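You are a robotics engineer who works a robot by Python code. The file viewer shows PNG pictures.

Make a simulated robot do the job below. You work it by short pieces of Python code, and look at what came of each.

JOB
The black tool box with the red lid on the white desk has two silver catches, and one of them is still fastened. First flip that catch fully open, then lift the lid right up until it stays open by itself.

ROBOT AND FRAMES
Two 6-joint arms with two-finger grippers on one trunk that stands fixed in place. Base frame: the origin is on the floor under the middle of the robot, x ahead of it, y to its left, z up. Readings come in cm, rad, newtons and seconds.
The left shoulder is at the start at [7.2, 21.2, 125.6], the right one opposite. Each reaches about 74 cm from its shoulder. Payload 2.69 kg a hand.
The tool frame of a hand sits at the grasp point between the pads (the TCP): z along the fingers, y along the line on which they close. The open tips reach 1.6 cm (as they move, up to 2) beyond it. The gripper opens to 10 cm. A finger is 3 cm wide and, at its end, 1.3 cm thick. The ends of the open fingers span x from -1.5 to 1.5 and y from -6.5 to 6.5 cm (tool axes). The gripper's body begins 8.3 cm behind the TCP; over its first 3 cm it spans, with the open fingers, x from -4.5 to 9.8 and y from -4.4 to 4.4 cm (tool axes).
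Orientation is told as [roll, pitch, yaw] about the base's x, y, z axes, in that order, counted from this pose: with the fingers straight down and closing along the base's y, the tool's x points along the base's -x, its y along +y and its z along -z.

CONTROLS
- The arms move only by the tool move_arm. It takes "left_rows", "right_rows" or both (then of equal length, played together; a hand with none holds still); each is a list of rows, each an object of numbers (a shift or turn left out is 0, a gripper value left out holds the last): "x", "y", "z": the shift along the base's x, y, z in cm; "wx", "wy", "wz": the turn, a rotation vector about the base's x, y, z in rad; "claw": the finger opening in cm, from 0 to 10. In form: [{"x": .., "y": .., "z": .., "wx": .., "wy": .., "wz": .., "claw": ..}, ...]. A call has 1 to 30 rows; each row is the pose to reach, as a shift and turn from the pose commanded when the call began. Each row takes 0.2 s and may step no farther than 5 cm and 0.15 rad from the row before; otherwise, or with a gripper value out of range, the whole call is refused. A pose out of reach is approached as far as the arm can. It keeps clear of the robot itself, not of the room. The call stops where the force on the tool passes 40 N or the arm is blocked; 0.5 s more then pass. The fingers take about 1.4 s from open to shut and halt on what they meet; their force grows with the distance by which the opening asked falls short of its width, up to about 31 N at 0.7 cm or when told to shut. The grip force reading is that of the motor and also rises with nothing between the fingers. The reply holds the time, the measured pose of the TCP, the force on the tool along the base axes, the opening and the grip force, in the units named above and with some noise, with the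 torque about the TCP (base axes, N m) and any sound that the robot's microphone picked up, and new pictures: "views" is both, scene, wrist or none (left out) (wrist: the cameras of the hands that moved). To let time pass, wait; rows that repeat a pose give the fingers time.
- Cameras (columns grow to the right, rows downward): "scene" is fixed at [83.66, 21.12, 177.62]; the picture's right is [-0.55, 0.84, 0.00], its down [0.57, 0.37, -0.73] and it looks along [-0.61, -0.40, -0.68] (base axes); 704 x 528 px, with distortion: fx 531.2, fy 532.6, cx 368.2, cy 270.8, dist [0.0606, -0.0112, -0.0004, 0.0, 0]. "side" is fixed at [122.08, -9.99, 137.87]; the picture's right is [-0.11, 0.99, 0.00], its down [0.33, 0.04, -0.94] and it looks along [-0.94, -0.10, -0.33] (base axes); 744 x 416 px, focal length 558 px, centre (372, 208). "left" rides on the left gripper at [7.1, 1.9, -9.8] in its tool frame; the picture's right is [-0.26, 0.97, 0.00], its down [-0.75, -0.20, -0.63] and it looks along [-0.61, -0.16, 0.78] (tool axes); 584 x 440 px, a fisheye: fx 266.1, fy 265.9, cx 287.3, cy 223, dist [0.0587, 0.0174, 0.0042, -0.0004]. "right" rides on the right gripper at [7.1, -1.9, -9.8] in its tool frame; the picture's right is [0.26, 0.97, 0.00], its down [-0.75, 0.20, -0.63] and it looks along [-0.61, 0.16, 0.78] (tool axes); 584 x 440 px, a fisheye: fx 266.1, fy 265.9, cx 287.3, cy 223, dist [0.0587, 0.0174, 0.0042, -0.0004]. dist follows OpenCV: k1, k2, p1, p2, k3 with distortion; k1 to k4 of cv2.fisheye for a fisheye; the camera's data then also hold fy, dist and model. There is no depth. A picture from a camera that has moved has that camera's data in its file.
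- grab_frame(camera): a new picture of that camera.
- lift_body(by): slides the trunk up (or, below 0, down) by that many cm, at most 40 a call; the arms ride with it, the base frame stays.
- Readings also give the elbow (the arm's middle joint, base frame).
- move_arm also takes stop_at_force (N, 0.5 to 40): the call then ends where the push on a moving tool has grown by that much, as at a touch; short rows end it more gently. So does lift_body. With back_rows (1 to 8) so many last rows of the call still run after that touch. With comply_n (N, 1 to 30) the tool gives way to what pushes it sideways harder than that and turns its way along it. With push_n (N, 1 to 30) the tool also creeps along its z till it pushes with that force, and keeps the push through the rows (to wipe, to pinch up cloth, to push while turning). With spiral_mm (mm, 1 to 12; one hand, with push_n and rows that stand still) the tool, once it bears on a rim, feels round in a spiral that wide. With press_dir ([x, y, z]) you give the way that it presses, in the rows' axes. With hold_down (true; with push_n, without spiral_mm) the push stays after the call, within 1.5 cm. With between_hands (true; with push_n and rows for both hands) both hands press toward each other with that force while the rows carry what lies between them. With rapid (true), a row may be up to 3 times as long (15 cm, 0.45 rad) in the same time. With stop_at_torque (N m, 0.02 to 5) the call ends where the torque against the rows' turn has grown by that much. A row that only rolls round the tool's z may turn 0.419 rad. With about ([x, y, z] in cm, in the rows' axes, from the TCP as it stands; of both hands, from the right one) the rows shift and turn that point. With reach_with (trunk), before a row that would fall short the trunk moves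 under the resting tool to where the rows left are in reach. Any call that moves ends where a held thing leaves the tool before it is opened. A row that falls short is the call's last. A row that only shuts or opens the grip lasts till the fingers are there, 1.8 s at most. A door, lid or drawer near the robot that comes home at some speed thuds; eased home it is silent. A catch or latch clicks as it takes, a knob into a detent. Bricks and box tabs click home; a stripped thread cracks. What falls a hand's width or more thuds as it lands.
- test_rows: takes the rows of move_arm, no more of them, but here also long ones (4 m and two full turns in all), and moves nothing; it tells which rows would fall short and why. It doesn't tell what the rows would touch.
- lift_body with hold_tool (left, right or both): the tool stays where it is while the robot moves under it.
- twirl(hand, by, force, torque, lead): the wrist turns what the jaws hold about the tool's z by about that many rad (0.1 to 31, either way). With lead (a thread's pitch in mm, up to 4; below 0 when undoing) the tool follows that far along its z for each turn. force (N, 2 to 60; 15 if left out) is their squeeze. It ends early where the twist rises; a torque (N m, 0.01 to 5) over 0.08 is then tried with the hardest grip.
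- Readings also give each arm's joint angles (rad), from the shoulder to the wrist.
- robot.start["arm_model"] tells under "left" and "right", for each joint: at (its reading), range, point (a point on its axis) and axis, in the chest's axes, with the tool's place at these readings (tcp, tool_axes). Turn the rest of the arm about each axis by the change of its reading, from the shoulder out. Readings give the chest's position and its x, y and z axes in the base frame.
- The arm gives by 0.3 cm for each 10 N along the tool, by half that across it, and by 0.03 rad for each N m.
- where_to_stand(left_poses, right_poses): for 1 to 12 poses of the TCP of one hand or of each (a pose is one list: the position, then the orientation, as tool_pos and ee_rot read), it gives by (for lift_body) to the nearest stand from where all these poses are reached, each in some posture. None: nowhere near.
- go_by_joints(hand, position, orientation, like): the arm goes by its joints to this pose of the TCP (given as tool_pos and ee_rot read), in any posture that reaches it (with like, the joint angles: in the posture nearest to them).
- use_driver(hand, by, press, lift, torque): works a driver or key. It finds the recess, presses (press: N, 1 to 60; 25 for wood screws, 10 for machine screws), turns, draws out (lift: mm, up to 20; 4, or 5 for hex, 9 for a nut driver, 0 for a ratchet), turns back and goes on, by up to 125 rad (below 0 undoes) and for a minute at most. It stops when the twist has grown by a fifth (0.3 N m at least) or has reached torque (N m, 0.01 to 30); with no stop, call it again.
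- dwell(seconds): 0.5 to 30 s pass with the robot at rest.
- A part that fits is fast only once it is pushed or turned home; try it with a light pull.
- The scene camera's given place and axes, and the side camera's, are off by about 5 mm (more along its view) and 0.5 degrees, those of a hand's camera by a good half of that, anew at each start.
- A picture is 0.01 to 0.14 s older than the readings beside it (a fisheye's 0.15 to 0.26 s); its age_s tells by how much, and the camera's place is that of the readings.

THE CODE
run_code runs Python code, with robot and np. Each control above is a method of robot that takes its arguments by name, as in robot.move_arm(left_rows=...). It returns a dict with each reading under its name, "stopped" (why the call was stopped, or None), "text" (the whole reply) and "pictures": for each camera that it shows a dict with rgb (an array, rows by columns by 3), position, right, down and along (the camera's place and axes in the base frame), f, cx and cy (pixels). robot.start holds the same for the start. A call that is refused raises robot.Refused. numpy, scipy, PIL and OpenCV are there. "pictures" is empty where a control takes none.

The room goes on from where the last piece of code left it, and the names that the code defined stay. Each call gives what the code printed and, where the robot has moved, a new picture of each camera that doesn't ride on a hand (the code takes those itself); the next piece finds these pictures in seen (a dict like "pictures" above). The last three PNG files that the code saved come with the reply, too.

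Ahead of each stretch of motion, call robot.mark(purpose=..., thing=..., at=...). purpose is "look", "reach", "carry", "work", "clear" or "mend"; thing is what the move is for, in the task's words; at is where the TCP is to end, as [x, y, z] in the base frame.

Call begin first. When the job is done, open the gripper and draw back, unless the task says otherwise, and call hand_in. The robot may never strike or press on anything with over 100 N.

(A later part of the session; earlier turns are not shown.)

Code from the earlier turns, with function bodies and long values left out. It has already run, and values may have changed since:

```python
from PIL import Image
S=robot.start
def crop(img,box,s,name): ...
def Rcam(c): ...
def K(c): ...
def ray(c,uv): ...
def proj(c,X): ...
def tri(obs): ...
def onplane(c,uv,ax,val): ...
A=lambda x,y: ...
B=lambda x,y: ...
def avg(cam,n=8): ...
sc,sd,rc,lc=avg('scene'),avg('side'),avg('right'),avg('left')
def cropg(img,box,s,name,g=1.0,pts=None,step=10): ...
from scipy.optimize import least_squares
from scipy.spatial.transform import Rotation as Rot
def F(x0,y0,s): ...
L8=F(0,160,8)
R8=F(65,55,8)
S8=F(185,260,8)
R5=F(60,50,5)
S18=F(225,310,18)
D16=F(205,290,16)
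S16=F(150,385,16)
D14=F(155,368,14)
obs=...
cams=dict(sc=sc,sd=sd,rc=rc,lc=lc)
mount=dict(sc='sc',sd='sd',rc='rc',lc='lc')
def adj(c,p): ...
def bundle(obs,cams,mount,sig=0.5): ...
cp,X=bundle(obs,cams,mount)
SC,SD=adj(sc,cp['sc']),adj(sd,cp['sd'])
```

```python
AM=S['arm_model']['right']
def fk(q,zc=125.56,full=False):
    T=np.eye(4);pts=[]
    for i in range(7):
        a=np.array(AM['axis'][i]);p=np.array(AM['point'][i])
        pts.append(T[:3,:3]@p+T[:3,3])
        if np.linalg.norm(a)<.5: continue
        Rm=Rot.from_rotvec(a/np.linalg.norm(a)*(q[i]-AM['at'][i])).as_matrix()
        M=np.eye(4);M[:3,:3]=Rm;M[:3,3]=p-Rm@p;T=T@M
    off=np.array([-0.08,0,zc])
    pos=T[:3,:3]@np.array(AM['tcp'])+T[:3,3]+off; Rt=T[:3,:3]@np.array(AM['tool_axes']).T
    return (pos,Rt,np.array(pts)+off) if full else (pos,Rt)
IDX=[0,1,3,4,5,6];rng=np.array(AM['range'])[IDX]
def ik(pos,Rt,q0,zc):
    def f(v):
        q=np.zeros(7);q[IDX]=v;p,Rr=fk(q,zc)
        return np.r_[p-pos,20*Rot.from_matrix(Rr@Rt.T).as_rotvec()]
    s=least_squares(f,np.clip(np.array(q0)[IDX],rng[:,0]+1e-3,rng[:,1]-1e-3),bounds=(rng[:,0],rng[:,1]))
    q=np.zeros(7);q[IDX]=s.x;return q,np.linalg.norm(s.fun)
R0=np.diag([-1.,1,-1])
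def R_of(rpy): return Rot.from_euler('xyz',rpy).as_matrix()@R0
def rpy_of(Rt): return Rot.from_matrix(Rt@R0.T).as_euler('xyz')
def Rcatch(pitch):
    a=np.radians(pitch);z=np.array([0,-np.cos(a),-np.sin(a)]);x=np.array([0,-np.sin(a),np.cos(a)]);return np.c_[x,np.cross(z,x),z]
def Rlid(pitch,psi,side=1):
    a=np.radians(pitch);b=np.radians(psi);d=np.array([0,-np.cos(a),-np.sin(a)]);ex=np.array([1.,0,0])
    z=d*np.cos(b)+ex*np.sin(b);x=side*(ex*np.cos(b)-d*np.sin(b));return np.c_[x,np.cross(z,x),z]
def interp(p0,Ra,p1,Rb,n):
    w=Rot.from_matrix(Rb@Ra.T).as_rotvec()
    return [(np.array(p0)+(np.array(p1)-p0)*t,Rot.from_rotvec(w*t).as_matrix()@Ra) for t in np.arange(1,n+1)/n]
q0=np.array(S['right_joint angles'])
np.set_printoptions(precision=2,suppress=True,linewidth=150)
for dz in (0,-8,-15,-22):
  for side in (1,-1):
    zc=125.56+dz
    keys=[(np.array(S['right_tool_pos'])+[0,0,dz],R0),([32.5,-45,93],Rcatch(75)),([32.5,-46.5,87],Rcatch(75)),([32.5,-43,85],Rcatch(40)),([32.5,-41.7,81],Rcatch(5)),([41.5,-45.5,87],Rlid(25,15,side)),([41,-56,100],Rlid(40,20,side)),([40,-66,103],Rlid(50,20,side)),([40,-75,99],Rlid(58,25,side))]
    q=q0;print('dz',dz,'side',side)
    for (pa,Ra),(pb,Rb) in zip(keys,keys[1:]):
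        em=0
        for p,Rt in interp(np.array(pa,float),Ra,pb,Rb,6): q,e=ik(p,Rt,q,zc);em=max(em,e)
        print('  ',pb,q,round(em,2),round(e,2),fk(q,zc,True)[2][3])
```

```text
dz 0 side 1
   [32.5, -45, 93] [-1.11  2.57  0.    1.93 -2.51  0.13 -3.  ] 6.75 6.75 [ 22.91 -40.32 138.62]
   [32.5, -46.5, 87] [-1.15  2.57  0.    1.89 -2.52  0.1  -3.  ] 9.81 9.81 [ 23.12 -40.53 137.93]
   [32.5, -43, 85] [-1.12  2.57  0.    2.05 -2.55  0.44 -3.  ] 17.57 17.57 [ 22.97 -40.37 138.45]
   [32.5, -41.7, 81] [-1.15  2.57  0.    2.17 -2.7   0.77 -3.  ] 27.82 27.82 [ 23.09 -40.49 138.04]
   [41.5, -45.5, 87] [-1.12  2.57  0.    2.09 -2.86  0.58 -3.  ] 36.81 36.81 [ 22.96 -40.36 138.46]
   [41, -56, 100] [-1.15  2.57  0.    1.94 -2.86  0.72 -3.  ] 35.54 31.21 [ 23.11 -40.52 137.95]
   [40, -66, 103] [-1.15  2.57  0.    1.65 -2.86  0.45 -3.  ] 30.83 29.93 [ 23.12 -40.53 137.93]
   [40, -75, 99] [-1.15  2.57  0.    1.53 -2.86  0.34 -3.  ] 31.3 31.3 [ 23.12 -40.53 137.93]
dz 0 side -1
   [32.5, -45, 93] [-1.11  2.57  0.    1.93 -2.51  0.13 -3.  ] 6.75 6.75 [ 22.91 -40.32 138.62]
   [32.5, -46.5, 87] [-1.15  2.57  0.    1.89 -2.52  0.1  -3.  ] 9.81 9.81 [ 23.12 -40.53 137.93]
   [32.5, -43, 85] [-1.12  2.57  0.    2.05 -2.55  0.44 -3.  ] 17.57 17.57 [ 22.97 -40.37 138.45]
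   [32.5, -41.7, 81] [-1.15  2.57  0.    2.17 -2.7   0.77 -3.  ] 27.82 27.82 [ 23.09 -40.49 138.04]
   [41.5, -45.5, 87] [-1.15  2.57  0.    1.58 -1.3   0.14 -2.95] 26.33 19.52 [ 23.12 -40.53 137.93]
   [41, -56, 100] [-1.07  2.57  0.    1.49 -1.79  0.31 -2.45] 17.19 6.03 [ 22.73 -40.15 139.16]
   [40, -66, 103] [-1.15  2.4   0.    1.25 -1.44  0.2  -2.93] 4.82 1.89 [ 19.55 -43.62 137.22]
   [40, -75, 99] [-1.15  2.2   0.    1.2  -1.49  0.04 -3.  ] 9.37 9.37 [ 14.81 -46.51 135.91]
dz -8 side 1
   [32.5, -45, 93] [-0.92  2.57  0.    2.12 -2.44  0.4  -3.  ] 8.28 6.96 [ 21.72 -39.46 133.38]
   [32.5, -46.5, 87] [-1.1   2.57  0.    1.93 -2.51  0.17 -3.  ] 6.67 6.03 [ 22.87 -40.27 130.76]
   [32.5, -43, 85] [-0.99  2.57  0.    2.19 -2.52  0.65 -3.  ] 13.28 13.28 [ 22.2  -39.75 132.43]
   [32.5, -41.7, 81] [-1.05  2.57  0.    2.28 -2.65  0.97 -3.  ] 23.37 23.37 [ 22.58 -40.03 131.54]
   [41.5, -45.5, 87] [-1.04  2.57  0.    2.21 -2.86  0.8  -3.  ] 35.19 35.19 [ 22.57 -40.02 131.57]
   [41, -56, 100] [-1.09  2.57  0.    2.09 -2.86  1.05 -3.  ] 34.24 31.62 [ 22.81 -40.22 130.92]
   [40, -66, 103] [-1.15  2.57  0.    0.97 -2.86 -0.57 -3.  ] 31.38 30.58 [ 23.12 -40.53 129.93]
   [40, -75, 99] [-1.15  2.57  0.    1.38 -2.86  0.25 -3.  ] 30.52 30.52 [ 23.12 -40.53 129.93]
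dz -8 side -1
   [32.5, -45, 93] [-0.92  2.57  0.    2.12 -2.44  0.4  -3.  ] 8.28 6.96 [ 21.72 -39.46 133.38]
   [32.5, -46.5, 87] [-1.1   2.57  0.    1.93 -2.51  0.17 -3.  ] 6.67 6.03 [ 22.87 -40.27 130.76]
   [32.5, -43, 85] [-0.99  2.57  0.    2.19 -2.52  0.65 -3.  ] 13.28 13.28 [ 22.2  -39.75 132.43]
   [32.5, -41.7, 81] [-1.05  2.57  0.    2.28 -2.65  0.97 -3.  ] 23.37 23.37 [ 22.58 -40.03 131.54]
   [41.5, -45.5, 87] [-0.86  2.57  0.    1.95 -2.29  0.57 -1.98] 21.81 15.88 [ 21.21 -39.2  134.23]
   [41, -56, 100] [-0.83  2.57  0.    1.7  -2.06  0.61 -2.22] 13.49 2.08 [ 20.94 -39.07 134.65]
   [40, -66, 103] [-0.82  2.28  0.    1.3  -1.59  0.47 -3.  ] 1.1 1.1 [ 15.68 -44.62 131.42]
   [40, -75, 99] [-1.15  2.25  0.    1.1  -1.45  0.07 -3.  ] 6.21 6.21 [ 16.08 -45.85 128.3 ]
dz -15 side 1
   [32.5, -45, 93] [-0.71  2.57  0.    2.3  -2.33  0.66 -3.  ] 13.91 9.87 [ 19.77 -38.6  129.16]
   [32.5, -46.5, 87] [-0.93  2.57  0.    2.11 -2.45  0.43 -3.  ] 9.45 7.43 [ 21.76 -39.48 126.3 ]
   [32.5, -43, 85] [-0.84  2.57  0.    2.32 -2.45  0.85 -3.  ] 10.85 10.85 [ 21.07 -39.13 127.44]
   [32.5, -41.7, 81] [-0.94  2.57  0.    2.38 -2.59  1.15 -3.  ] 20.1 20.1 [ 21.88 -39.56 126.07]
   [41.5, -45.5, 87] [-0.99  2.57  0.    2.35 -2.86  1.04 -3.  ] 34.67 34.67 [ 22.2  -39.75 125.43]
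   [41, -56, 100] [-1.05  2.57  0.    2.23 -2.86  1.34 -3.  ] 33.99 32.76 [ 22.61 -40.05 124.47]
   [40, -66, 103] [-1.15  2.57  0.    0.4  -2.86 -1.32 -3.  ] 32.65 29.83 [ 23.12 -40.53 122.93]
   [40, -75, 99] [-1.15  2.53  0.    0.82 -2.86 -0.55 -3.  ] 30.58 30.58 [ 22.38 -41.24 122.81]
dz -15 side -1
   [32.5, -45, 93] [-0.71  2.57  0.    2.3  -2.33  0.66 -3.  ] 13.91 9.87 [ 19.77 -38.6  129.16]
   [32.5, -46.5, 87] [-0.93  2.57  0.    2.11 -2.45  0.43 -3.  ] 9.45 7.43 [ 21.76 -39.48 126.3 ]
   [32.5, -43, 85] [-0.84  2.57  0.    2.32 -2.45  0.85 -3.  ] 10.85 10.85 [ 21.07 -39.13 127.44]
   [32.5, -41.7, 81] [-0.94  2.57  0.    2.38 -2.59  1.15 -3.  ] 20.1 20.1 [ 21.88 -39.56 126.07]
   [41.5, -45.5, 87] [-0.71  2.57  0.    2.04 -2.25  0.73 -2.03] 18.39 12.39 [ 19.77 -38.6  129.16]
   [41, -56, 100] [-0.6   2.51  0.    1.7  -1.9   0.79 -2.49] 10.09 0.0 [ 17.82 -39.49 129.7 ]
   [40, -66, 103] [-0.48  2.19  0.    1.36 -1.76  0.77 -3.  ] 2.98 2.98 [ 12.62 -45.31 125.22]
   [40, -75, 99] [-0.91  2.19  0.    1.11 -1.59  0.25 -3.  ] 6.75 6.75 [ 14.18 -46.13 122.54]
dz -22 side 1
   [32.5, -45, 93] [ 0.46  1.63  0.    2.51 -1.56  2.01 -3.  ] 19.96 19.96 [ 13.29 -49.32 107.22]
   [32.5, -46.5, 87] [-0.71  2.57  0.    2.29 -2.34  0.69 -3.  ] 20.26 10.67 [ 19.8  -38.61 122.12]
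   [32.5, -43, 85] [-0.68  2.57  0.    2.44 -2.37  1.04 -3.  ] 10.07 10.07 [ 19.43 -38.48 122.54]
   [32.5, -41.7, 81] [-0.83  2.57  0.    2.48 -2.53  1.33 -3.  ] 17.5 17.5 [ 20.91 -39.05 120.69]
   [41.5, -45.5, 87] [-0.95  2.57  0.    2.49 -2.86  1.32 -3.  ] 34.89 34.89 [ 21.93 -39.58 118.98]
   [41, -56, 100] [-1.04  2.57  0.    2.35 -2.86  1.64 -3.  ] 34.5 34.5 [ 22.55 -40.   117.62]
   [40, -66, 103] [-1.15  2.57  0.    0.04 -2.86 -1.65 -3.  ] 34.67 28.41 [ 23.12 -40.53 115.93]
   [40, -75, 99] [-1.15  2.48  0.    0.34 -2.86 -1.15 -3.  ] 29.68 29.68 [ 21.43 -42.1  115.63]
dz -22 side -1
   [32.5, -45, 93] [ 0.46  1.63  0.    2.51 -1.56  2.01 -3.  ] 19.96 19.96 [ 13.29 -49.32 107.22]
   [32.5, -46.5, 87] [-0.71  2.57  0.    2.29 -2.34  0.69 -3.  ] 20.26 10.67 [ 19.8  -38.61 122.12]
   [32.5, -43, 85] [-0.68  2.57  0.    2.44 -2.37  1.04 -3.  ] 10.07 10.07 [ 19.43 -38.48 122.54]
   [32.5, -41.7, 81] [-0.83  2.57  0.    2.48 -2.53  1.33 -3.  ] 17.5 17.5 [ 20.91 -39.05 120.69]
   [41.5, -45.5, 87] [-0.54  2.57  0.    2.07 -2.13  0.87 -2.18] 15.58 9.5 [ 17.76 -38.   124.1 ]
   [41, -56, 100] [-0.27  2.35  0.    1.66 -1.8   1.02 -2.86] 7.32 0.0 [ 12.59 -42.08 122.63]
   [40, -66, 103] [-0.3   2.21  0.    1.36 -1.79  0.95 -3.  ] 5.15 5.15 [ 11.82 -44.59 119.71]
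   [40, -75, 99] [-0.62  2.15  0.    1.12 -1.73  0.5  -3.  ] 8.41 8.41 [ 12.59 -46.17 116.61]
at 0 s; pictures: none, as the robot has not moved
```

```python
AX=[np.array(a)/max(np.linalg.norm(a),1e-9) for a in AM['axis']];PT=[np.array(p) for p in AM['point']];AT=np.array(AM['at']);RG=np.array(AM['range'])
def rod(a,t):
    Kx=np.array([[0,-a[2],a[1]],[a[2],0,-a[0]],[-a[1],a[0],0]]);return np.eye(3)+np.sin(t)*Kx+(1-np.cos(t))*Kx@Kx
TA=np.array(AM['tool_axes']).T;TCP0=np.array(AM['tcp'])
def fkj(q,zc):
    Rm=np.eye(3);t=np.array([-0.08,0,zc]);ax=[];pt=[]
    for i in IDX:
        ax.append(Rm@AX[i]);pt.append(Rm@PT[i]+t);Ri=rod(AX[i],q[i]-AT[i]);t=t+Rm@(PT[i]-Ri@PT[i]);Rm=Rm@Ri
    return Rm@TCP0+t,Rm@TA,np.array(ax),np.array(pt)
def sub2(a1,a2,u,v):
    # rod(a1,t1) rod(a2,t2) u = v
    c=a1@a2;al=(c*(a2@u)-a1@v)/(c*c-1);be=(c*(a1@v)-a2@u)/(c*c-1);n=np.cross(a1,a2)
    g2=(u@u-al*al-be*be-2*al*be*c)/(n@n)
    if g2<0: return []
    def s1(a,p,q_):
        p=p-a*(a@p);q_=q_-a*(a@q_);return np.arctan2(a@np.cross(p,q_),p@q_)
    o=[]
    for g in (np.sqrt(g2),-np.sqrt(g2)):
        z=al*a1+be*a2+g*n;o.append((s1(a1,z,v),s1(a2,u,z)))
    return o
wrap=lambda a:(a+np.pi)%(2*np.pi)-np.pi
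def ikall(pos,Rt,zc,tol=0):
    W=np.array(pos)-20.5*Rt[:,2];sols=[];seen_=[]
    for s in ([0,2.2,1.5],[1.5,0.8,1.5],[2.5,0.3,1.8]):
        q=AT.copy();q[[0,1,3]]=s
        for it in range(25):
            _,_,ax,pt=fkj(q,zc);e=W-pt[4]
            if np.linalg.norm(e)<.01:break
            J=np.cross(ax[:3],pt[4]-pt[:3]).T;d=np.linalg.solve(J.T@J+.5*np.eye(3),J.T@e);q[[0,1,3]]+=d/max(1,np.abs(d).max()/.5)
        else: continue
        q[0]=wrap(q[0]-.9)+.9;q[1]=wrap(q[1]-1)+1
        if any(np.abs(q-x).max()<.02 for x in seen_):continue
        seen_.append(q.copy())
        R3=rod(AX[0],q[0]-AT[0])@rod(AX[1],q[1]-AT[1])@rod(AX[3],q[3]-AT[3]);M=R3.T@Rt@TA.T
        for t1,t2 in sub2(AX[4],AX[5],AX[6],M@AX[6]):
            R6=(rod(AX[4],t1)@rod(AX[5],t2)).T@M;t3=Rot.from_matrix(R6).as_rotvec()@AX[6]
            qq=q.copy();qq[4:]=wrap(AT[4:]+[t1,t2,t3])
            m=np.minimum(qq-RG[:,0],RG[:,1]-qq)[IDX].min()
            if m>-tol: sols.append((qq,m))
    return sols
FL=np.diag([-1.,-1,1])
for dz in (0,-10,-20,-30,-40):
    print('dz',dz)
    for nm,p,Rt in [('c90',[32.5,-46.5,87],Rcatch(90)),('c60',[32.5,-46.,87],Rcatch(60)),('c30',[32.5,-45.5,86.5],Rcatch(30)),('e70',[32.5,-42,82],Rcatch(70)),('e45',[32.5,-42,82],Rcatch(45)),('e20',[32.5,-41.7,81],Rcatch(20)),('e0',[32.5,-41.7,81],Rcatch(0)),('l0',[41.5,-45.5,87],Rlid(25,15,1)),('l1',[41,-56,100],Rlid(40,20,1)),('l3',[40,-75,99],Rlid(58,25,1))]:
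        print('  ',nm,[(str(q[IDX]),round(m,2)) for q,m in ikall(p,Rt,125.56+dz,.15)])
```

```text
dz 0
   c90 [('[-0.03  0.82  1.48  0.82 -1.48 -1.65]', np.float64(0.53)), ('[-0.03  0.82  1.48 -2.32  1.48  1.49]', np.float64(0.53))]
   c60 [('[-0.01  0.43  1.71 -0.09 -1.7  -1.58]', np.float64(0.31))]
   c30 [('[-0.02  0.07  1.54 -0.98 -1.54 -1.53]', np.float64(0.47)), ('[-0.02  0.07  1.54  2.16  1.54  1.61]', np.float64(0.47))]
   e70 [('[-0.02  0.36  1.61  0.01 -1.59 -1.57]', np.float64(0.42))]
   e45 [('[-0.02  0.06  1.54 -0.73 -1.52 -1.54]', np.float64(0.46)), ('[-0.02  0.06  1.54  2.41  1.52  1.61]', np.float64(0.45))]
   e20 [('[ 0.03 -0.08  1.13 -1.32 -1.47 -1.17]', np.float64(0.32)), ('[ 0.03 -0.08  1.13  1.82  1.47  1.97]', np.float64(0.32))]
   e0 [('[ 0.22 -0.06  0.53 -1.55 -1.66 -0.74]', np.float64(0.34)), ('[ 0.22 -0.06  0.53  1.59  1.66  2.4 ]', np.float64(0.34))]
   l0 [('[ 0.1   0.08  1.34 -1.09 -1.27 -3.01]', np.float64(-0.01)), ('[0.1  0.08 1.34 2.05 1.27 0.13]', np.float64(0.48))]
   l1 [('[ 0.05  0.77  1.71 -0.09 -1.41  3.1 ]', np.float64(-0.1))]
   l3 [('[ 0.31  1.13  0.54  1.06 -0.68  2.2 ]', np.float64(0.5)), ('[ 0.31  1.13  0.54 -2.08  0.68 -0.94]', np.float64(0.5))]
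dz -10
   c90 [('[-0.03  1.12  1.67  1.12 -1.58 -1.49]', np.float64(0.42)), ('[-0.03  1.12  1.67 -2.03  1.58  1.65]', np.float64(0.42))]
   c60 [('[ 0.08  0.65  1.96  0.14 -2.03 -1.54]', np.float64(-0.02)), ('[ 0.08  0.65  1.96 -3.01  2.03  1.6 ]', np.float64(-0.14))]
   c30 [('[ 0.04  0.12  1.9  -0.96 -1.79 -1.87]', np.float64(0.21)), ('[0.04 0.12 1.9  2.18 1.79 1.28]', np.float64(0.21))]
   e70 [('[ 0.04  0.53  1.9   0.19 -1.94 -1.51]', np.float64(0.07)), ('[ 0.04  0.53  1.9  -2.95  1.94  1.63]', np.float64(-0.09))]
   e45 [('[ 0.04  0.1   1.9  -0.72 -1.85 -1.8 ]', np.float64(0.16)), ('[0.04 0.1  1.9  2.43 1.85 1.34]', np.float64(0.16))]
   e20 [('[-0.02 -0.13  1.63 -1.35 -1.57 -1.61]', np.float64(0.27)), ('[-0.02 -0.13  1.63  1.79  1.57  1.53]', np.float64(0.27))]
   e0 [('[-0.   -0.13  1.3  -1.7  -1.6  -1.3 ]', np.float64(0.27)), ('[-0.   -0.13  1.3   1.44  1.6   1.84]', np.float64(0.27))]
   l0 [('[ 0.13  0.12  1.72 -0.97 -1.48  2.92]', np.float64(0.09)), ('[ 0.13  0.12  1.72  2.17  1.48 -0.23]', np.float64(0.52))]
   l1 [('[-0.87  2.4   1.76  0.79 -0.72 -2.08]', np.float64(0.17)), ('[-0.87  2.4   1.76 -2.35  0.72  1.06]', np.float64(0.17)), ('[ 0.14  1.06  1.84  0.2  -1.61  3.12]', np.float64(-0.11)), ('[ 0.14  1.06  1.84 -2.94  1.61 -0.03]', np.float64(-0.08))]
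   l3 []
dz -20
   c90 [('[-0.5   1.99  1.68  1.98 -1.05 -1.62]', np.float64(0.57)), ('[-0.5   1.99  1.68 -1.16  1.05  1.52]', np.float64(0.57)), ('[-0.05  1.52  1.71  1.52 -1.53 -1.45]', np.float64(0.48)), ('[-0.05  1.52  1.71 -1.63  1.53  1.7 ]', np.float64(0.48))]
   c60 [('[-0.71  2.41  1.99  1.46 -0.85 -0.84]', np.float64(0.16)), ('[-0.71  2.41  1.99 -1.68  0.85  2.31]', np.float64(0.16))]
   c30 [('[ 0.22  0.25  2.13 -0.97 -2.09 -2.19]', np.float64(-0.09)), ('[0.22 0.25 2.13 2.17 2.09 0.95]', np.float64(-0.09))]
   e70 [('[-0.88  2.55  1.98  1.62 -0.56 -0.85]', np.float64(0.02)), ('[-0.88  2.55  1.98 -1.52  0.56  2.29]', np.float64(0.02))]
   e45 []
   e20 [('[ 0.07 -0.14  1.97 -1.4  -1.69 -2.02]', np.float64(0.26)), ('[ 0.07 -0.14  1.97  1.74  1.69  1.12]', np.float64(0.26))]
   e0 [('[-0.01 -0.19  1.74 -1.76 -1.54 -1.73]', np.float64(0.21)), ('[-0.01 -0.19  1.74  1.39  1.54  1.41]', np.float64(0.21))]
   l0 [('[ 0.29  0.23  1.96 -0.89 -1.76  2.63]', np.float64(0.25)), ('[ 0.29  0.23  1.96  2.25  1.76 -0.51]', np.float64(0.25))]
   l1 [('[-0.38  2.15  1.77  1.03 -1.01 -2.67]', np.float64(0.33)), ('[-0.38  2.15  1.77 -2.11  1.01  0.47]', np.float64(0.42)), ('[ 0.32  1.32  1.83  0.49 -1.72  3.09]', np.float64(-0.09)), ('[ 0.32  1.32  1.83 -2.65  1.72 -0.05]', np.float64(0.21))]
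   l3 [('[ 0.58  1.42  0.62  1.02 -1.12  2.22]', np.float64(0.59)), ('[ 0.58  1.42  0.62 -2.12  1.12 -0.92]', np.float64(0.59))]
dz -30
   c90 []
   c60 [('[-0.24  2.21  1.96  1.58 -1.32 -1.12]', np.float64(0.36)), ('[-0.24  2.21  1.96 -1.56  1.32  2.02]', np.float64(0.36))]
   c30 []
   e70 [('[-0.4   2.28  2.    1.72 -1.06 -1.08]', np.float64(0.28)), ('[-0.4   2.28  2.   -1.42  1.06  2.06]', np.float64(0.28))]
   e45 []
   e20 [('[ 0.31 -0.07  2.19 -1.48 -1.87 -2.46]', np.float64(0.14)), ('[ 0.31 -0.07  2.19  1.67  1.87  0.68]', np.float64(0.14))]
   e0 [('[ 0.13 -0.2   2.05 -1.77 -1.51 -2.17]', np.float64(0.2)), ('[ 0.13 -0.2   2.05  1.37  1.51  0.97]', np.float64(0.2))]
   l0 [('[ 0.54  0.39  2.06 -0.82 -2.04  2.4 ]', np.float64(-0.03)), ('[ 0.54  0.39  2.06  2.33  2.04 -0.74]', np.float64(-0.03))]
   l1 [('[-0.09  2.19  1.62  1.27 -1.16 -3.04]', np.float64(-0.03)), ('[-0.09  2.19  1.62 -1.87  1.16  0.11]', np.float64(0.38)), ('[ 0.7   1.33  1.68  0.5  -1.91  2.83]', np.float64(0.09)), ('[ 0.7   1.33  1.68 -2.64  1.92 -0.31]', np.float64(0.09))]
   l3 []
dz -40
   c90 [('[ 0.03  2.13  1.36  2.11 -1.71 -1.74]', np.float64(0.3)), ('[ 0.03  2.13  1.36 -1.03  1.71  1.4 ]', np.float64(0.3))]
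   c60 [('[ 0.01  2.3   1.76  1.77 -1.54 -1.39]', np.float64(0.27)), ('[ 0.01  2.3   1.76 -1.37  1.54  1.76]', np.float64(0.27))]
   c30 [('[-0.25  2.61  2.06  1.47 -1.42 -0.91]', np.float64(-0.05)), ('[-0.25  2.61  2.06 -1.67  1.42  2.23]', np.float64(-0.05))]
   e70 [('[-0.06  2.27  1.86  1.89 -1.42 -1.29]', np.float64(0.3)), ('[-0.06  2.27  1.86 -1.25  1.42  1.85]', np.float64(0.3))]
   e45 [('[-0.25  2.63  2.07  1.69 -1.25 -0.94]', np.float64(-0.06)), ('[-0.25  2.63  2.07 -1.45  1.25  2.2 ]', np.float64(-0.06))]
   e20 [('[ 0.66  0.11  2.27 -1.56 -2.08 -2.88]', np.float64(-0.07)), ('[0.66 0.11 2.27 1.58 2.08 0.26]', np.float64(-0.07))]
   e0 [('[ 0.42 -0.11  2.24 -1.75 -1.58 -2.63]', np.float64(0.28)), ('[ 0.42 -0.11  2.24  1.39  1.58  0.51]', np.float64(0.28))]
   l0 []
   l1 [('[-0.08  2.42  1.29  1.65 -1.16  2.89]', np.float64(0.12)), ('[-0.08  2.42  1.29 -1.49  1.16 -0.26]', np.float64(0.15)), ('[ 1.22  1.16  1.41  0.14 -2.08  2.41]', np.float64(-0.07)), ('[ 1.22  1.16  1.41 -3.    2.08 -0.73]', np.float64(-0.14))]
   l3 []
at 0 s; pictures: none, as the robot has not moved
```

```python
p0=np.array(S['right_tool_pos'])
print(ikall(p0,R0,125.56,.3))
for pitch,pp in ((70,[32.5,-44.5,91.5]),(45,[32.5,-42.5,90])):
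  for q,m in ikall(pp,Rcatch(pitch),125.56):
    print('target',pitch,q,m)
    for t in np.linspace(0,1,9):
        qq=q0+(q-q0)*t;p,Rt,ax,pt=fkj(qq,125.56);d=(np.array(pp)-p0);d/=np.linalg.norm(d)
        print('  ',p,Rt[:,2],pt[2],round(np.linalg.norm(np.cross(p-p0,d)),1))
for dz in (0,-10,-20,-30):
  for psi in (15,30,45):
    for pitch in (25,40):
        print(dz,psi,pitch,[(str(q[IDX]),round(float(m),2)) for q,m in ikall([41.5,-45.5,87],Rlid(pitch,psi),125.56+dz,.3) if q[5]>0])
```

```text
[(array([ 0.73,  2.13,  0.  ,  2.26,  2.47, -1.77,  0.8 ]), np.float64(0.24184994213917843)), (array([ 0.73,  2.13,  0.  ,  2.26, -0.68,  1.77, -2.34]), np.float64(0.24175832085236415)), (array([ 1.39,  1.04,  0.  ,  2.31,  2.69, -2.27,  2.06]), np.float64(-0.26714949383931064)), (array([ 1.39,  1.04,  0.  ,  2.31, -0.45,  2.27, -1.08]), np.float64(-0.2672411151261258))]
target 70 [ 0.01  0.62  0.    1.83  0.28 -1.84 -1.5 ] 0.16799677897749987
   [ 18.16 -26.51 127.43] [ 0.  0. -1.] [  5.52 -45.68 140.97] 0.2
   [ 23.85 -18.1  130.04] [ 0.1   0.56 -0.82] [  9.24 -47.66 137.28] 9.6
   [ 30.26 -14.28 137.09] [ 0.24  0.9  -0.37] [ 12.21 -48.89 132.68] 17.3
   [ 38.55 -17.88 143.73] [0.47 0.87 0.13] [ 14.26 -49.28 127.43] 25.2
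   [ 47.51 -27.99 144.32] [0.76 0.52 0.4 ] [ 15.28 -48.78 121.84] 33.5
   [ 53.83 -40.42 135.81] [0.96 0.02 0.28] [ 15.27 -47.38 116.21] 37.6
   [ 54.03 -49.83 119.74] [ 0.91 -0.38 -0.15] [ 14.3  -45.08 110.88] 32.9
   [ 46.76 -52.52 101.65] [ 0.56 -0.5  -0.66] [ 12.5  -41.93 106.14] 19.2
   [ 33.91 -48.22  88.07] [ 0.   -0.34 -0.94] [ 10.1  -38.   102.24] 1.8
target 70 [ 0.01  0.62  0.    1.83 -2.86  1.84  1.64] 0.004946292709256728
   [ 18.16 -26.51 127.43] [ 0.  0. -1.] [  5.52 -45.68 140.97] 0.2
   [ 23.7  -29.12 124.37] [ 0.09 -0.01 -1.  ] [  9.24 -47.66 137.28] 3.9
   [ 28.86 -31.32 120.47] [ 0.16 -0.02 -0.99] [ 12.21 -48.89 132.68] 7.3
   [ 33.25 -33.24 115.72] [ 0.22 -0.04 -0.98] [ 14.26 -49.28 127.43] 9.6
   [ 36.51 -34.95 110.16] [ 0.24 -0.07 -0.97] [ 15.28 -48.78 121.84] 10.8
   [ 38.29 -36.4  103.91] [ 0.24 -0.13 -0.96] [ 15.27 -47.38 116.21] 10.5
   [ 38.36 -37.45  97.23] [ 0.2  -0.19 -0.96] [ 14.3  -45.08 110.88] 9.1
   [ 36.6 -37.9  90.5] [ 0.12 -0.27 -0.96] [ 12.5  -41.93 106.14] 7.8
   [ 33.08 -37.54  84.2 ] [ 0.   -0.34 -0.94] [ 10.1  -38.   102.24] 9.5
target 45 [ 0.01  0.11  0.    1.83 -0.69 -1.78 -1.74] 0.2252366011267588
   [ 18.16 -26.51 127.43] [ 0.  0. -1.] [  5.52 -45.68 140.97] 0.2
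   [ 25.54 -18.92 128.62] [ 0.16  0.53 -0.83] [ 10.36 -48.14 135.9 ] 10.4
   [ 32.45 -14.77 134.05] [ 0.3   0.87 -0.39] [ 14.13 -49.12 129.55] 18.7
   [ 39.84 -17.12 139.81] [0.49 0.86 0.14] [ 16.53 -48.51 122.47] 25.5
   [ 47.07 -25.69 140.94] [0.71 0.5  0.49] [ 17.44 -46.29 115.28] 31.7
   [ 51.82 -36.97 134.21] [ 0.86 -0.05  0.5 ] [ 16.94 -42.54 108.61] 34.6
   [ 51.36 -45.85 120.23] [ 0.82 -0.55  0.16] [ 15.26 -37.45 103.06] 30.5
   [ 44.43 -48.11 103.45] [ 0.51 -0.79 -0.33] [ 12.79 -31.29  99.08] 18.0
   [ 32.48 -42.43  90.07] [ 0.   -0.71 -0.71] [ 10.01 -24.42  97.  ] 0.0
target 45 [0.01 0.11 0.   1.83 2.45 1.78 1.4 ] 0.22514497983994453
   [ 18.16 -26.51 127.43] [ 0.  0. -1.] [  5.52 -45.68 140.97] 0.2
   [ 14.16 -22.41 130.96] [-0.41  0.41 -0.81] [ 10.36 -48.14 135.9 ] 3.3
   [ 12.76 -23.85 137.81] [-0.75  0.58 -0.33] [ 14.13 -49.12 129.55] 2.4
   [ 15.75 -31.01 143.1 ] [-0.87  0.42  0.25] [ 16.53 -48.51 122.47] 10.5
   [ 22.48 -41.33 142.09] [-0.75  0.    0.66] [ 17.44 -46.29 115.28] 20.5
   [ 30.29 -50.42 132.51] [-0.47 -0.51  0.72] [ 16.94 -42.54 108.61] 25.9
   [ 35.92 -53.69 115.88] [-0.19 -0.9   0.39] [ 15.26 -37.45 103.06] 22.6
   [ 37.25 -48.3   97.02] [-0.01 -0.99 -0.17] [ 12.79 -31.29  99.08] 10.0
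   [ 34.39 -34.49  82.14] [ 0.   -0.71 -0.71] [ 10.01 -24.42  97.  ] 10.5
0 15 25 [('[0.1  0.08 1.34 2.05 1.27 0.13]', 0.48)]
0 15 40 [('[ 0.1   0.19  1.49  2.46  1.33 -0.  ]', 0.4)]
0 30 25 [('[-0.06  0.11  1.47  2.03  0.96  0.16]', 0.51)]
0 30 40 [('[-0.06  0.22  1.6   2.48  1.02  0.02]', 0.39)]
0 45 25 [('[-0.18  0.19  1.5   1.94  0.64  0.33]', 0.59)]
0 45 40 [('[-0.2   0.28  1.6   2.44  0.65  0.14]', 0.42)]
-10 15 25 [('[ 0.13  0.12  1.72  2.17  1.48 -0.23]', 0.52)]
-10 15 40 [('[ 0.17  0.28  1.81  2.57  1.65 -0.22]', 0.29)]
-10 30 25 [('[-0.03  0.17  1.86  2.27  1.2  -0.23]', 0.57)]
-10 30 40 [('[-0.01  0.33  1.94  2.67  1.36 -0.19]', 0.19)]
-10 45 25 [('[-0.19  0.28  1.9   2.38  0.88 -0.14]', 0.48)]
-10 45 40 [('[-0.18  0.43  1.97  2.75  0.99 -0.08]', 0.11)]
-20 15 25 [('[ 0.29  0.23  1.96  2.25  1.76 -0.51]', 0.25)]
-20 15 40 [('[ 0.35  0.44  1.99  2.69  1.99 -0.37]', 0.02)]
-20 30 25 [('[ 0.12  0.31  2.12  2.45  1.54 -0.47]', 0.39)]
-20 30 40 [('[-0.99  2.72  2.05 -2.69  0.89  1.75]', -0.15), ('[ 0.16  0.55  2.14  2.88  1.74 -0.25]', -0.01)]
-20 45 25 [('[-0.08  0.48  2.19  2.66  1.25 -0.32]', 0.2)]
-20 45 40 [('[-0.08  0.72  2.21  3.01  1.35 -0.05]', -0.15)]
-30 15 25 [('[ 0.54  0.39  2.06  2.33  2.04 -0.74]', -0.03)]
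-30 15 40 [('[-0.6   2.71  1.92 -1.82  0.87  0.89]', -0.15), ('[ 0.61  0.63  2.02  2.83  2.26 -0.47]', -0.26)]
-30 30 25 [('[-0.71  2.66  2.16 -2.51  1.13  1.36]', -0.09), ('[ 0.38  0.54  2.24  2.64  1.92 -0.6 ]', 0.09)]
-30 30 40 [('[-0.52  2.42  2.13 -2.37  0.97  1.11]', 0.15), ('[ 0.42  0.83  2.2  -3.1   2.04 -0.2 ]', -0.24)]
-30 45 25 [('[ 0.11  0.84  2.34  2.98  1.62 -0.26]', -0.11)]
-30 45 40 [('[ 0.04  1.24  2.29 -2.87  1.5   0.22]', -0.0)]
at 0 s; pictures: none, as the robot has not moved
```

```python
def ikc(pos,Rt,q,zc,n=60):
    q=np.array(q,float)
    for it in range(n):
        p,Rr,ax,pt=fkj(q,zc);e=np.r_[np.array(pos)-p,20*Rot.from_matrix(Rt@Rr.T).as_rotvec()]
        if np.linalg.norm(e)<.01:break
        J=np.r_[np.cross(ax,p-pt).T,20*ax.T];d=np.linalg.solve(J.T@J+.3*np.eye(6),J.T@e);q[IDX]+=d/max(1,np.abs(d).max()/.2)
    return q,np.linalg.norm(e),np.minimum(q-RG[:,0],RG[:,1]-q)[IDX].min()
for dz in (-28,-34,-40):
    zc=125.56+dz
    keys=[(p0+[0,0,dz],R0),([32.5,-45,93],Rcatch(80)@FL),([32.5,-46.5,87],Rcatch(80)@FL),([32.5,-42,82],Rcatch(58)@FL),([41.5,-47.5,88],Rlid(35,25)),([40,-56,100],Rlid(48,28)),([38,-66,102.5],Rlid(58,30)),([37,-74,101],Rlid(66,32)),([37,-77,99],Rlid(68,32))]
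    q=q0;print('dz',dz)
    for (pa,Ra),(pb,Rb) in zip(keys,keys[1:]):
        em=0;mm=9
        for p,Rt in interp(np.array(pa,float),Ra,pb,Rb,8): q,e,m=ikc(p,Rt,q,zc);em=max(em,e);mm=min(mm,m)
        print('  ',pb,q[IDX],round(em,2),round(mm,2),fkj(q,zc)[3][2])
cropg(sd['rgb'],(610,0,744,160),6,'a.png',0.8)
cropg(sc['rgb'],(290,70,410,200),7,'b.png',0.8)
cropg(sc['rgb'],(590,270,704,420),6,'c.png',0.8)
```

```text
dz -28
   [32.5, -45, 93] [ 0.09  2.07  1.63 -1.24  1.64 -1.51] 1.51 -0.25 [  9.32 -46.41 111.57]
   [32.5, -46.5, 87] [-0.01  1.95  1.67 -1.37  1.54 -1.47] 0.29 0.29 [  9.66 -47.94 108.23]
   [32.5, -42, 82] [-0.58  2.72  1.99 -1.33  0.85 -0.92] 0.01 -0.15 [ 19.95 -34.51 119.26]
   [41.5, -47.5, 88] [-0.62  2.9   1.97 -2.    0.79  1.16] 0.01 -0.34 [ 22.45 -29.72 119.9 ]
   [40, -56, 100] [ 0.33  1.96  1.62 -1.88  1.4  -0.1 ] 2.65 -0.19 [  9.34 -47.64 109.18]
   [38, -66, 102.5] [ 0.33  1.92  0.98 -1.61  1.31 -0.69] 3.58 0.61 [  9.69 -48.   108.24]
   [37, -74, 101] [ 1.27  1.64  0.19 -2.34  1.43 -1.34] 1.52 0.16 [ 15.77 -47.4  107.77]
   [37, -77, 99] [ 1.31  1.62  0.04 -2.34  1.33 -1.46] 2.57 0.0 [ 16.38 -47.19 107.91]
dz -34
   [32.5, -45, 93] [ 0.86  1.57  1.51 -1.75  2.41 -1.51] 0.75 -0.4 [ 16.64 -48.31  96.93]
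   [32.5, -46.5, 87] [ 0.38  1.8   1.59 -1.5   1.94 -1.5 ] 0.0 -0.35 [ 10.91 -48.86  99.35]
   [32.5, -42, 82] [ 0.61  1.31  2.06 -2.08  2.49 -1.23] 0.0 -0.48 [ 19.09 -47.62  88.65]
   [41.5, -47.5, 88] [ 0.58  1.44  2.11 -2.51  2.06 -0.03] 0.0 -0.36 [ 16.86 -48.62  91.34]
   [40, -56, 100] [ 0.43  2.03  1.47 -1.78  1.46 -0.27] 0.07 0.03 [  8.31 -46.77 105.14]
   [38, -66, 102.5] [ 0.95  1.75  0.88 -2.09  1.66 -0.87] 0.46 0.34 [ 12.79 -48.21 101.03]
   [37, -74, 101] [ 1.72  1.6   0.16 -2.77  1.51 -1.4 ] 2.83 0.07 [ 15.94 -45.93 105.55]
   [37, -77, 99] [ 1.61  1.61  0.09 -2.64  1.44 -1.47] 5.71 0.06 [ 16.09 -46.31 104.57]
dz -40
   [32.5, -45, 93] [ 0.01  2.4   1.27 -0.94  1.76 -1.81] 0.0 0.01 [  9.51 -40.57 106.88]
   [32.5, -46.5, 87] [ 0.07  2.22  1.43 -1.11  1.7  -1.69] 0.0 0.18 [  9.11 -44.16 103.02]
   [32.5, -42, 82] [-0.13  2.55  1.89 -1.21  1.33 -1.24] 0.0 0.02 [ 11.68 -37.48 108.94]
   [41.5, -47.5, 88] [-0.15  2.64  1.85 -1.69  1.03  0.44] 0.01 -0.07 [ 12.31 -35.27 110.18]
   [40, -56, 100] [ 0.15  2.34  1.23 -1.39  1.26 -0.43] 0.0 0.02 [  7.99 -41.82 105.83]
   [38, -66, 102.5] [-0.47  2.35  0.3  -0.61  1.36 -1.13] 0.01 0.22 [ 14.49 -42.47 103.36]
   [37, -74, 101] [-0.77  2.26  0.12 -0.21  1.29 -1.37] 6.18 -0.01 [ 15.17 -44.76  99.57]
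   [37, -77, 99] [-0.97  2.27  0.06  0.02  1.31 -1.53] 10.91 -0.03 [ 16.08 -45.14  98.01]
at 0 s; pictures: a.png, b.png, c.png
```

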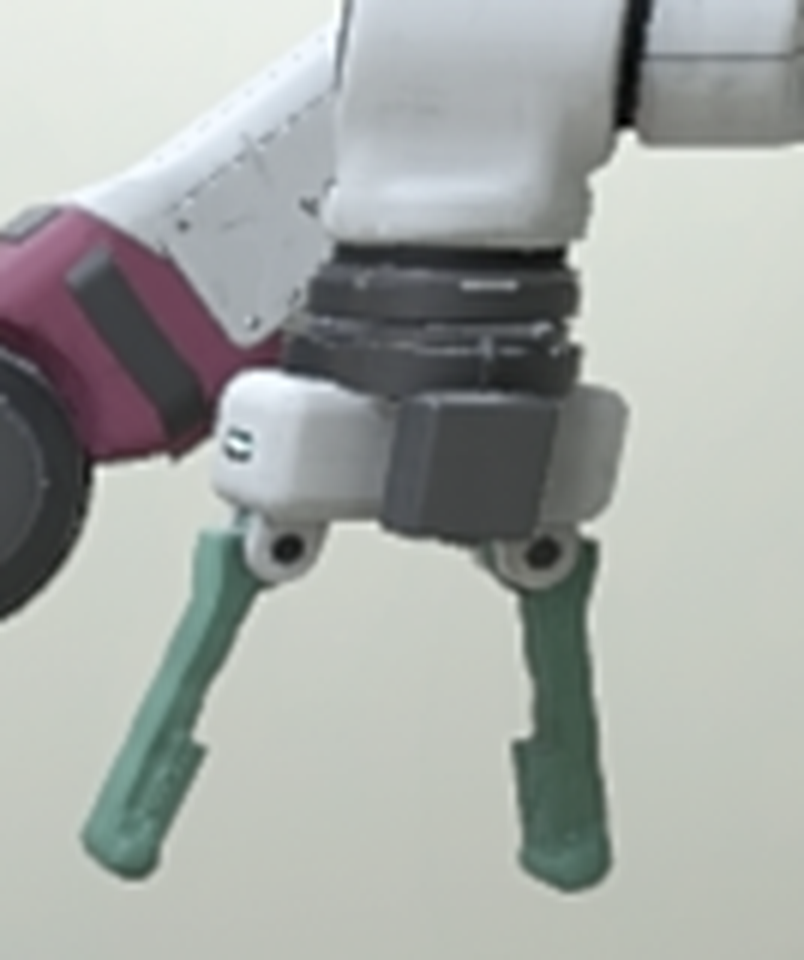

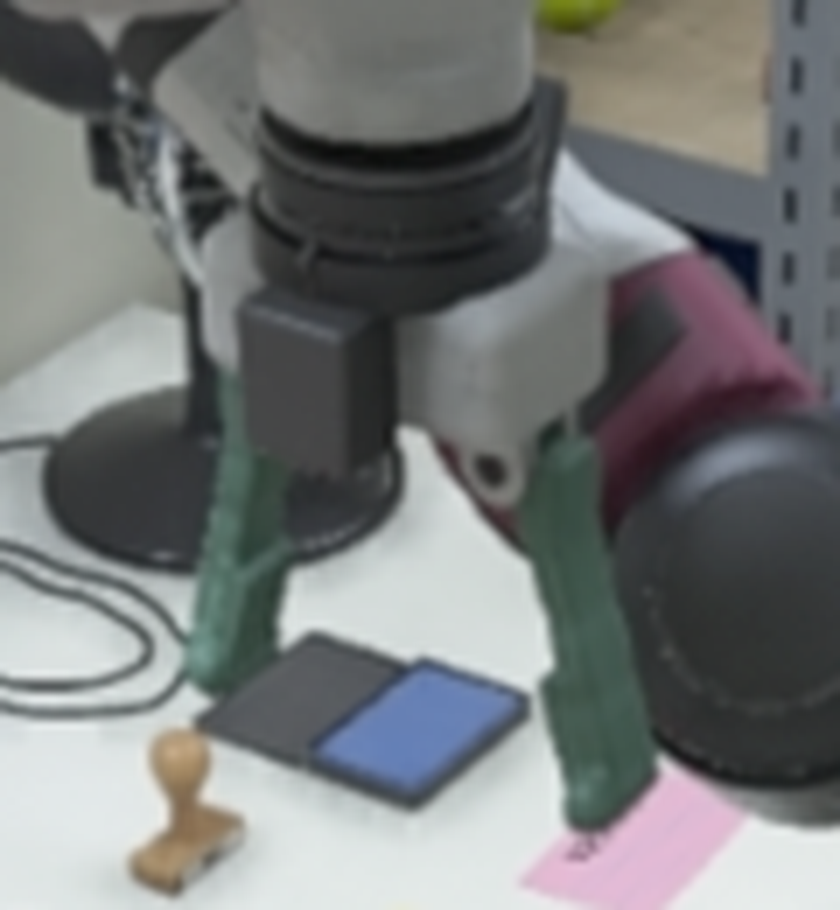

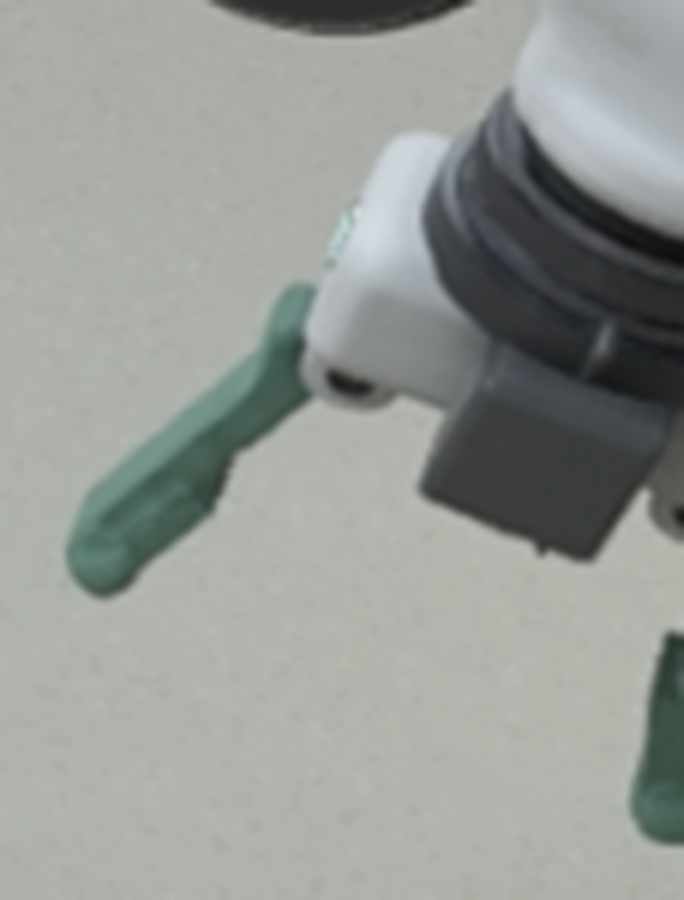

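```python
from scipy.optimize import minimize
zc=125.56
pre=np.array([32.5,-42.6,91.]);Rpre=Rcatch(55)
qt=[q for q,m in ikall(pre,Rpre,zc) if q[5]<0][0];qt=ikc(pre,Rpre,qt,zc)[0];print(qt)
def cost(v,show=False):
    qm=np.zeros(7);qm[IDX]=v
    fs=[fkj(q0+(qm-q0)*t,zc) for t in np.linspace(0,1,11)]
    ps=np.array([f[0] for f in fs]+[pre]);Rs=[f[1] for f in fs]+[Rpre]
    Lp=np.linalg.norm(np.diff(ps,axis=0),axis=1).sum()
    Lr=sum(Rot.from_matrix(b@a.T).magnitude() for a,b in zip(Rs,Rs[1:]))
    pen=sum(max(0,-41-p[1])*max(0,min(5,100-p[2])) for p in ps[:-1])+sum(max(0,f[3][4][1]+21)*max(0,min(3,22-f[3][4][0])) for f in fs)+3*max(0,96-ps[:-1,2].min())
    if show:
        d=ps[-2]-ps[0];d/=np.linalg.norm(d)
        for f in fs: print(f[0],f[1][:,2],'el',f[3][2],'wr',f[3][4],round(np.linalg.norm(np.cross(f[0]-ps[0],d)),1))
        print(Lp,Lr,pen)
    return Lp+8*Lr+pen
for lim in (-0.45,-0.9):
    bd=[(-.5,1.6),(0,1.1),(1.2,2.35),(-1.5,1.5),(-1.9,lim),(-2.8,0)]
    s=minimize(cost,[.8,.5,2.1,-.3,lim,-1.8],bounds=bd,method='SLSQP',options=dict(maxiter=40));print(s.x);cost(s.x,True)
    if lim==-0.45: vm=s.x
q=qt
keys=[(pre,Rpre),([32.5,-46,86.5],Rcatch(55)),([32.5,-43.2,84.5],Rcatch(30)),([32.5,-42,81],Rcatch(8)),([33,-39,84],Rcatch(12)),([42,-46,87],Rlid(22,0,-1)),([41,-56,100],Rlid(42,12,-1)),([40,-66,102.5],Rlid(55,18,-1)),([39,-74,101],Rlid(62,20,-1)),([38,-77,99],Rlid(62,20,-1))]
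for (pa,Ra),(pb,Rb) in zip(keys,keys[1:]):
    em=0;mm=9
    for p,Rt in interp(np.array(pa,float),Ra,pb,Rb,8): q,e,m=ikc(p,Rt,q,zc);em=max(em,e);mm=min(mm,m)
    print('  ',pb,q[IDX],round(em,2),round(mm,2),fkj(q,zc)[3][2])
```

```text
[ 0.04  0.24  0.    1.95 -0.41 -1.96 -1.73]
[-0.5   1.1   2.22 -1.5  -0.45 -1.54]
[ 18.16 -26.51 127.43] [ 0.  0. -1.] el [  5.52 -45.68 140.97] wr [ 18.15 -26.53 147.93] 0.0
[ 22.6  -24.06 125.25] [ 0.08  0.19 -0.98] el [  7.88 -46.87 139.03] wr [ 21.05 -27.9  145.32] 3.5
[ 26.65 -21.71 123.43] [ 0.16  0.37 -0.92] el [  9.67 -47.92 136.52] wr [ 23.44 -29.25 142.23] 6.7
[ 30.33 -19.76 122.05] [ 0.25  0.53 -0.81] el [ 10.79 -48.8  133.58] wr [ 25.23 -30.53 138.73] 9.5
[ 33.67 -18.51 121.05] [ 0.36  0.64 -0.68] el [ 11.16 -49.46 130.36] wr [ 26.38 -31.71 134.94] 11.6
[ 36.61 -18.19 120.34] [ 0.48  0.71 -0.52] el [ 10.77 -49.86 127.01] wr [ 26.84 -32.75 130.96] 12.6
[ 39.04 -18.97 119.78] [ 0.61  0.71 -0.35] el [  9.62 -49.94 123.7 ] wr [ 26.6  -33.61 126.93] 12.5
[ 40.77 -20.9  119.21] [ 0.74  0.65 -0.18] el [  7.76 -49.67 120.59] wr [ 25.68 -34.26 122.97] 11.1
[ 41.53 -23.86 118.53] [ 0.85  0.53 -0.03] el [  5.25 -49.01 117.83] wr [ 24.13 -34.67 119.18] 8.5
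[ 41.08 -27.62 117.71] [0.93 0.35 0.1 ] el [  2.22 -47.95 115.54] wr [ 21.99 -34.82 115.69] 4.7
[ 39.21 -31.82 116.83] [0.97 0.14 0.21] el [ -1.19 -46.47 113.83] wr [ 19.36 -34.68 112.57] 0.0
67.40676653185646 4.913163678066445 0.0
[-0.5   1.1   2.25 -1.5  -0.9  -1.66]
[ 18.16 -26.51 127.43] [ 0.  0. -1.] el [  5.52 -45.68 140.97] wr [ 18.15 -26.53 147.93] 0.0
[ 23.16 -23.4  125.38] [ 0.1   0.22 -0.97] el [  7.88 -46.87 139.03] wr [ 21.01 -27.86 145.27] 5.4
[ 27.71 -20.51 124.08] [ 0.21  0.42 -0.88] el [  9.67 -47.92 136.52] wr [ 23.35 -29.16 142.15] 10.3
[ 31.85 -18.3  123.52] [ 0.33  0.59 -0.74] el [ 10.79 -48.8  133.58] wr [ 25.08 -30.38 138.64] 14.2
[ 35.55 -17.17 123.6 ] [ 0.46  0.7  -0.55] el [ 11.16 -49.46 130.36] wr [ 26.16 -31.51 134.86] 17.0
[ 38.69 -17.45 124.06] [ 0.59  0.73 -0.33] el [ 10.77 -49.86 127.01] wr [ 26.57 -32.48 130.92] 18.2
[ 41.05 -19.26 124.61] [ 0.72  0.68 -0.11] el [  9.62 -49.94 123.7 ] wr [ 26.28 -33.29 126.96] 17.8
[ 42.31 -22.54 124.97] [0.83 0.55 0.09] el [  7.76 -49.67 120.59] wr [ 25.33 -33.88 123.08] 15.6
[ 42.11 -26.98 124.97] [0.9  0.35 0.27] el [  5.25 -49.01 117.83] wr [ 23.77 -34.23 119.39] 11.8
[ 40.16 -32.06 124.53] [0.9  0.11 0.42] el [  2.22 -47.95 115.54] wr [ 21.65 -34.32 116.01] 6.4
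[ 36.27 -37.12 123.76] [ 0.84 -0.15  0.52] el [ -1.19 -46.47 113.83] wr [ 19.07 -34.14 113.01] 0.0
79.87052291479506 5.0566829962988225 0.0
   [32.5, -46, 86.5] [-0.02  0.32  1.78 -0.3  -1.76 -1.63] 0.0 0.07 [  9.2  -30.2   98.19]
   [32.5, -43.2, 84.5] [-0.02  0.03  1.41 -1.02 -1.47 -1.42] 0.0 0.29 [  8.98 -22.25  96.76]
   [32.5, -42, 81] [ 0.11  0.01  0.74 -1.44 -1.49 -0.85] 0.0 0.41 [ 12.92 -21.39  97.26]
   [33, -39, 84] [ 0.04 -0.07  1.03 -1.44 -1.52 -1.07] 0.0 0.33 [ 10.94 -19.17  97.01]
   [42, -46, 87] [ 0.31  0.14  0.97 -1.05 -1.46  0.28] 0.0 0.36 [ 18.75 -24.58  99.25]
   [41, -56, 100] [ 0.16  0.7   1.76 -0.13 -1.69 -0.11] 0.0 0.32 [ 14.28 -39.46 104.31]
   [40, -66, 102.5] [ 0.02  1.21  1.59  0.6  -1.29  0.01] 0.0 0.34 [ 10.01 -48.18 115.59]
   [39, -74, 101] [ 0.22  1.23  1.05  0.87 -1.08 -0.44] 0.0 0.76 [ 13.85 -47.99 116.89]
   [38, -77, 99] [ 0.43  1.17  0.66  0.87 -0.97 -0.73] 0.0 0.62 [ 17.98 -46.79 117.15]
at 0 s; pictures: none, as the robot has not moved
```

```python
pre=np.array([32.5,-42.6,89.8]);Rpre=Rcatch(50)
rs=np.random.RandomState(0);out=[]
bd=[(-.9,1.0),(0,1.35),(1.0,2.35),(-1.5,1.5),(-1.9,-0.5),(-2.8,0)]
for i in range(8):
    v=[rs.uniform(*b) for b in bd]
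    s=minimize(cost,v,bounds=bd,method='SLSQP',options=dict(maxiter=50));out.append((s.fun,s.x));print(round(s.fun,1),s.x)
out.sort(key=lambda a:a[0]);cost(out[0][1],True)
```

```text
97.6 [-0.9   1.35  2.29 -1.5  -0.5  -2.8 ]
97.6 [-0.9   1.35  2.29 -1.5  -0.5  -2.8 ]
96.9 [-0.9   1.35  2.3  -1.5  -0.5  -1.47]
96.9 [-0.9   1.35  2.3  -1.5  -0.5  -1.47]
96.9 [-0.9   1.35  2.3  -1.5  -0.5  -1.47]
96.9 [-0.9   1.35  2.3  -1.5  -0.5  -1.47]
97.6 [-0.9   1.35  2.29 -1.5  -0.5  -2.8 ]
96.9 [-0.9   1.35  2.3  -1.5  -0.5  -1.47]
[ 18.16 -26.51 127.43] [ 0.  0. -1.] el [  5.52 -45.68 140.97] wr [ 18.15 -26.53 147.93] 0.0
[ 22.32 -24.37 124.65] [ 0.05  0.17 -0.99] el [  7.63 -46.6  139.52] wr [ 21.38 -27.75 144.84] 3.4
[ 25.97 -22.44 121.91] [ 0.1   0.32 -0.94] el [  9.14 -47.51 137.54] wr [ 23.84 -29.03 141.2 ] 6.4
[ 29.13 -20.92 119.33] [ 0.18  0.46 -0.87] el [  9.94 -48.37 135.17] wr [ 25.43 -30.33 137.17] 8.8
[ 31.78 -20.   116.98] [ 0.28  0.57 -0.78] el [  9.96 -49.11 132.59] wr [ 26.11 -31.59 132.91] 10.5
[ 33.91 -19.83 114.89] [ 0.39  0.63 -0.67] el [  9.19 -49.68 130.01] wr [ 25.86 -32.75 128.62] 11.3
[ 35.43 -20.53 113.05] [ 0.52  0.65 -0.56] el [  7.65 -50.02 127.61] wr [ 24.71 -33.76 124.48] 11.1
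[ 36.2  -22.13 111.47] [ 0.66  0.61 -0.45] el [  5.41 -50.07 125.57] wr [ 22.72 -34.57 120.64] 9.9
[ 36.07 -24.55 110.2 ] [ 0.78  0.52 -0.34] el [  2.6  -49.79 124.06] wr [ 19.99 -35.13 117.27] 7.5
[ 34.9  -27.62 109.33] [ 0.89  0.38 -0.25] el [ -0.62 -49.15 123.19] wr [ 16.65 -35.4  114.49] 4.1
[ 32.6  -31.07 108.99] [ 0.96  0.21 -0.17] el [ -4.08 -48.12 123.07] wr [ 12.84 -35.36 112.4 ] 0.0
58.9351592309545 4.742466323893419 0.0
at 0 s; pictures: none, as the robot has not moved
```

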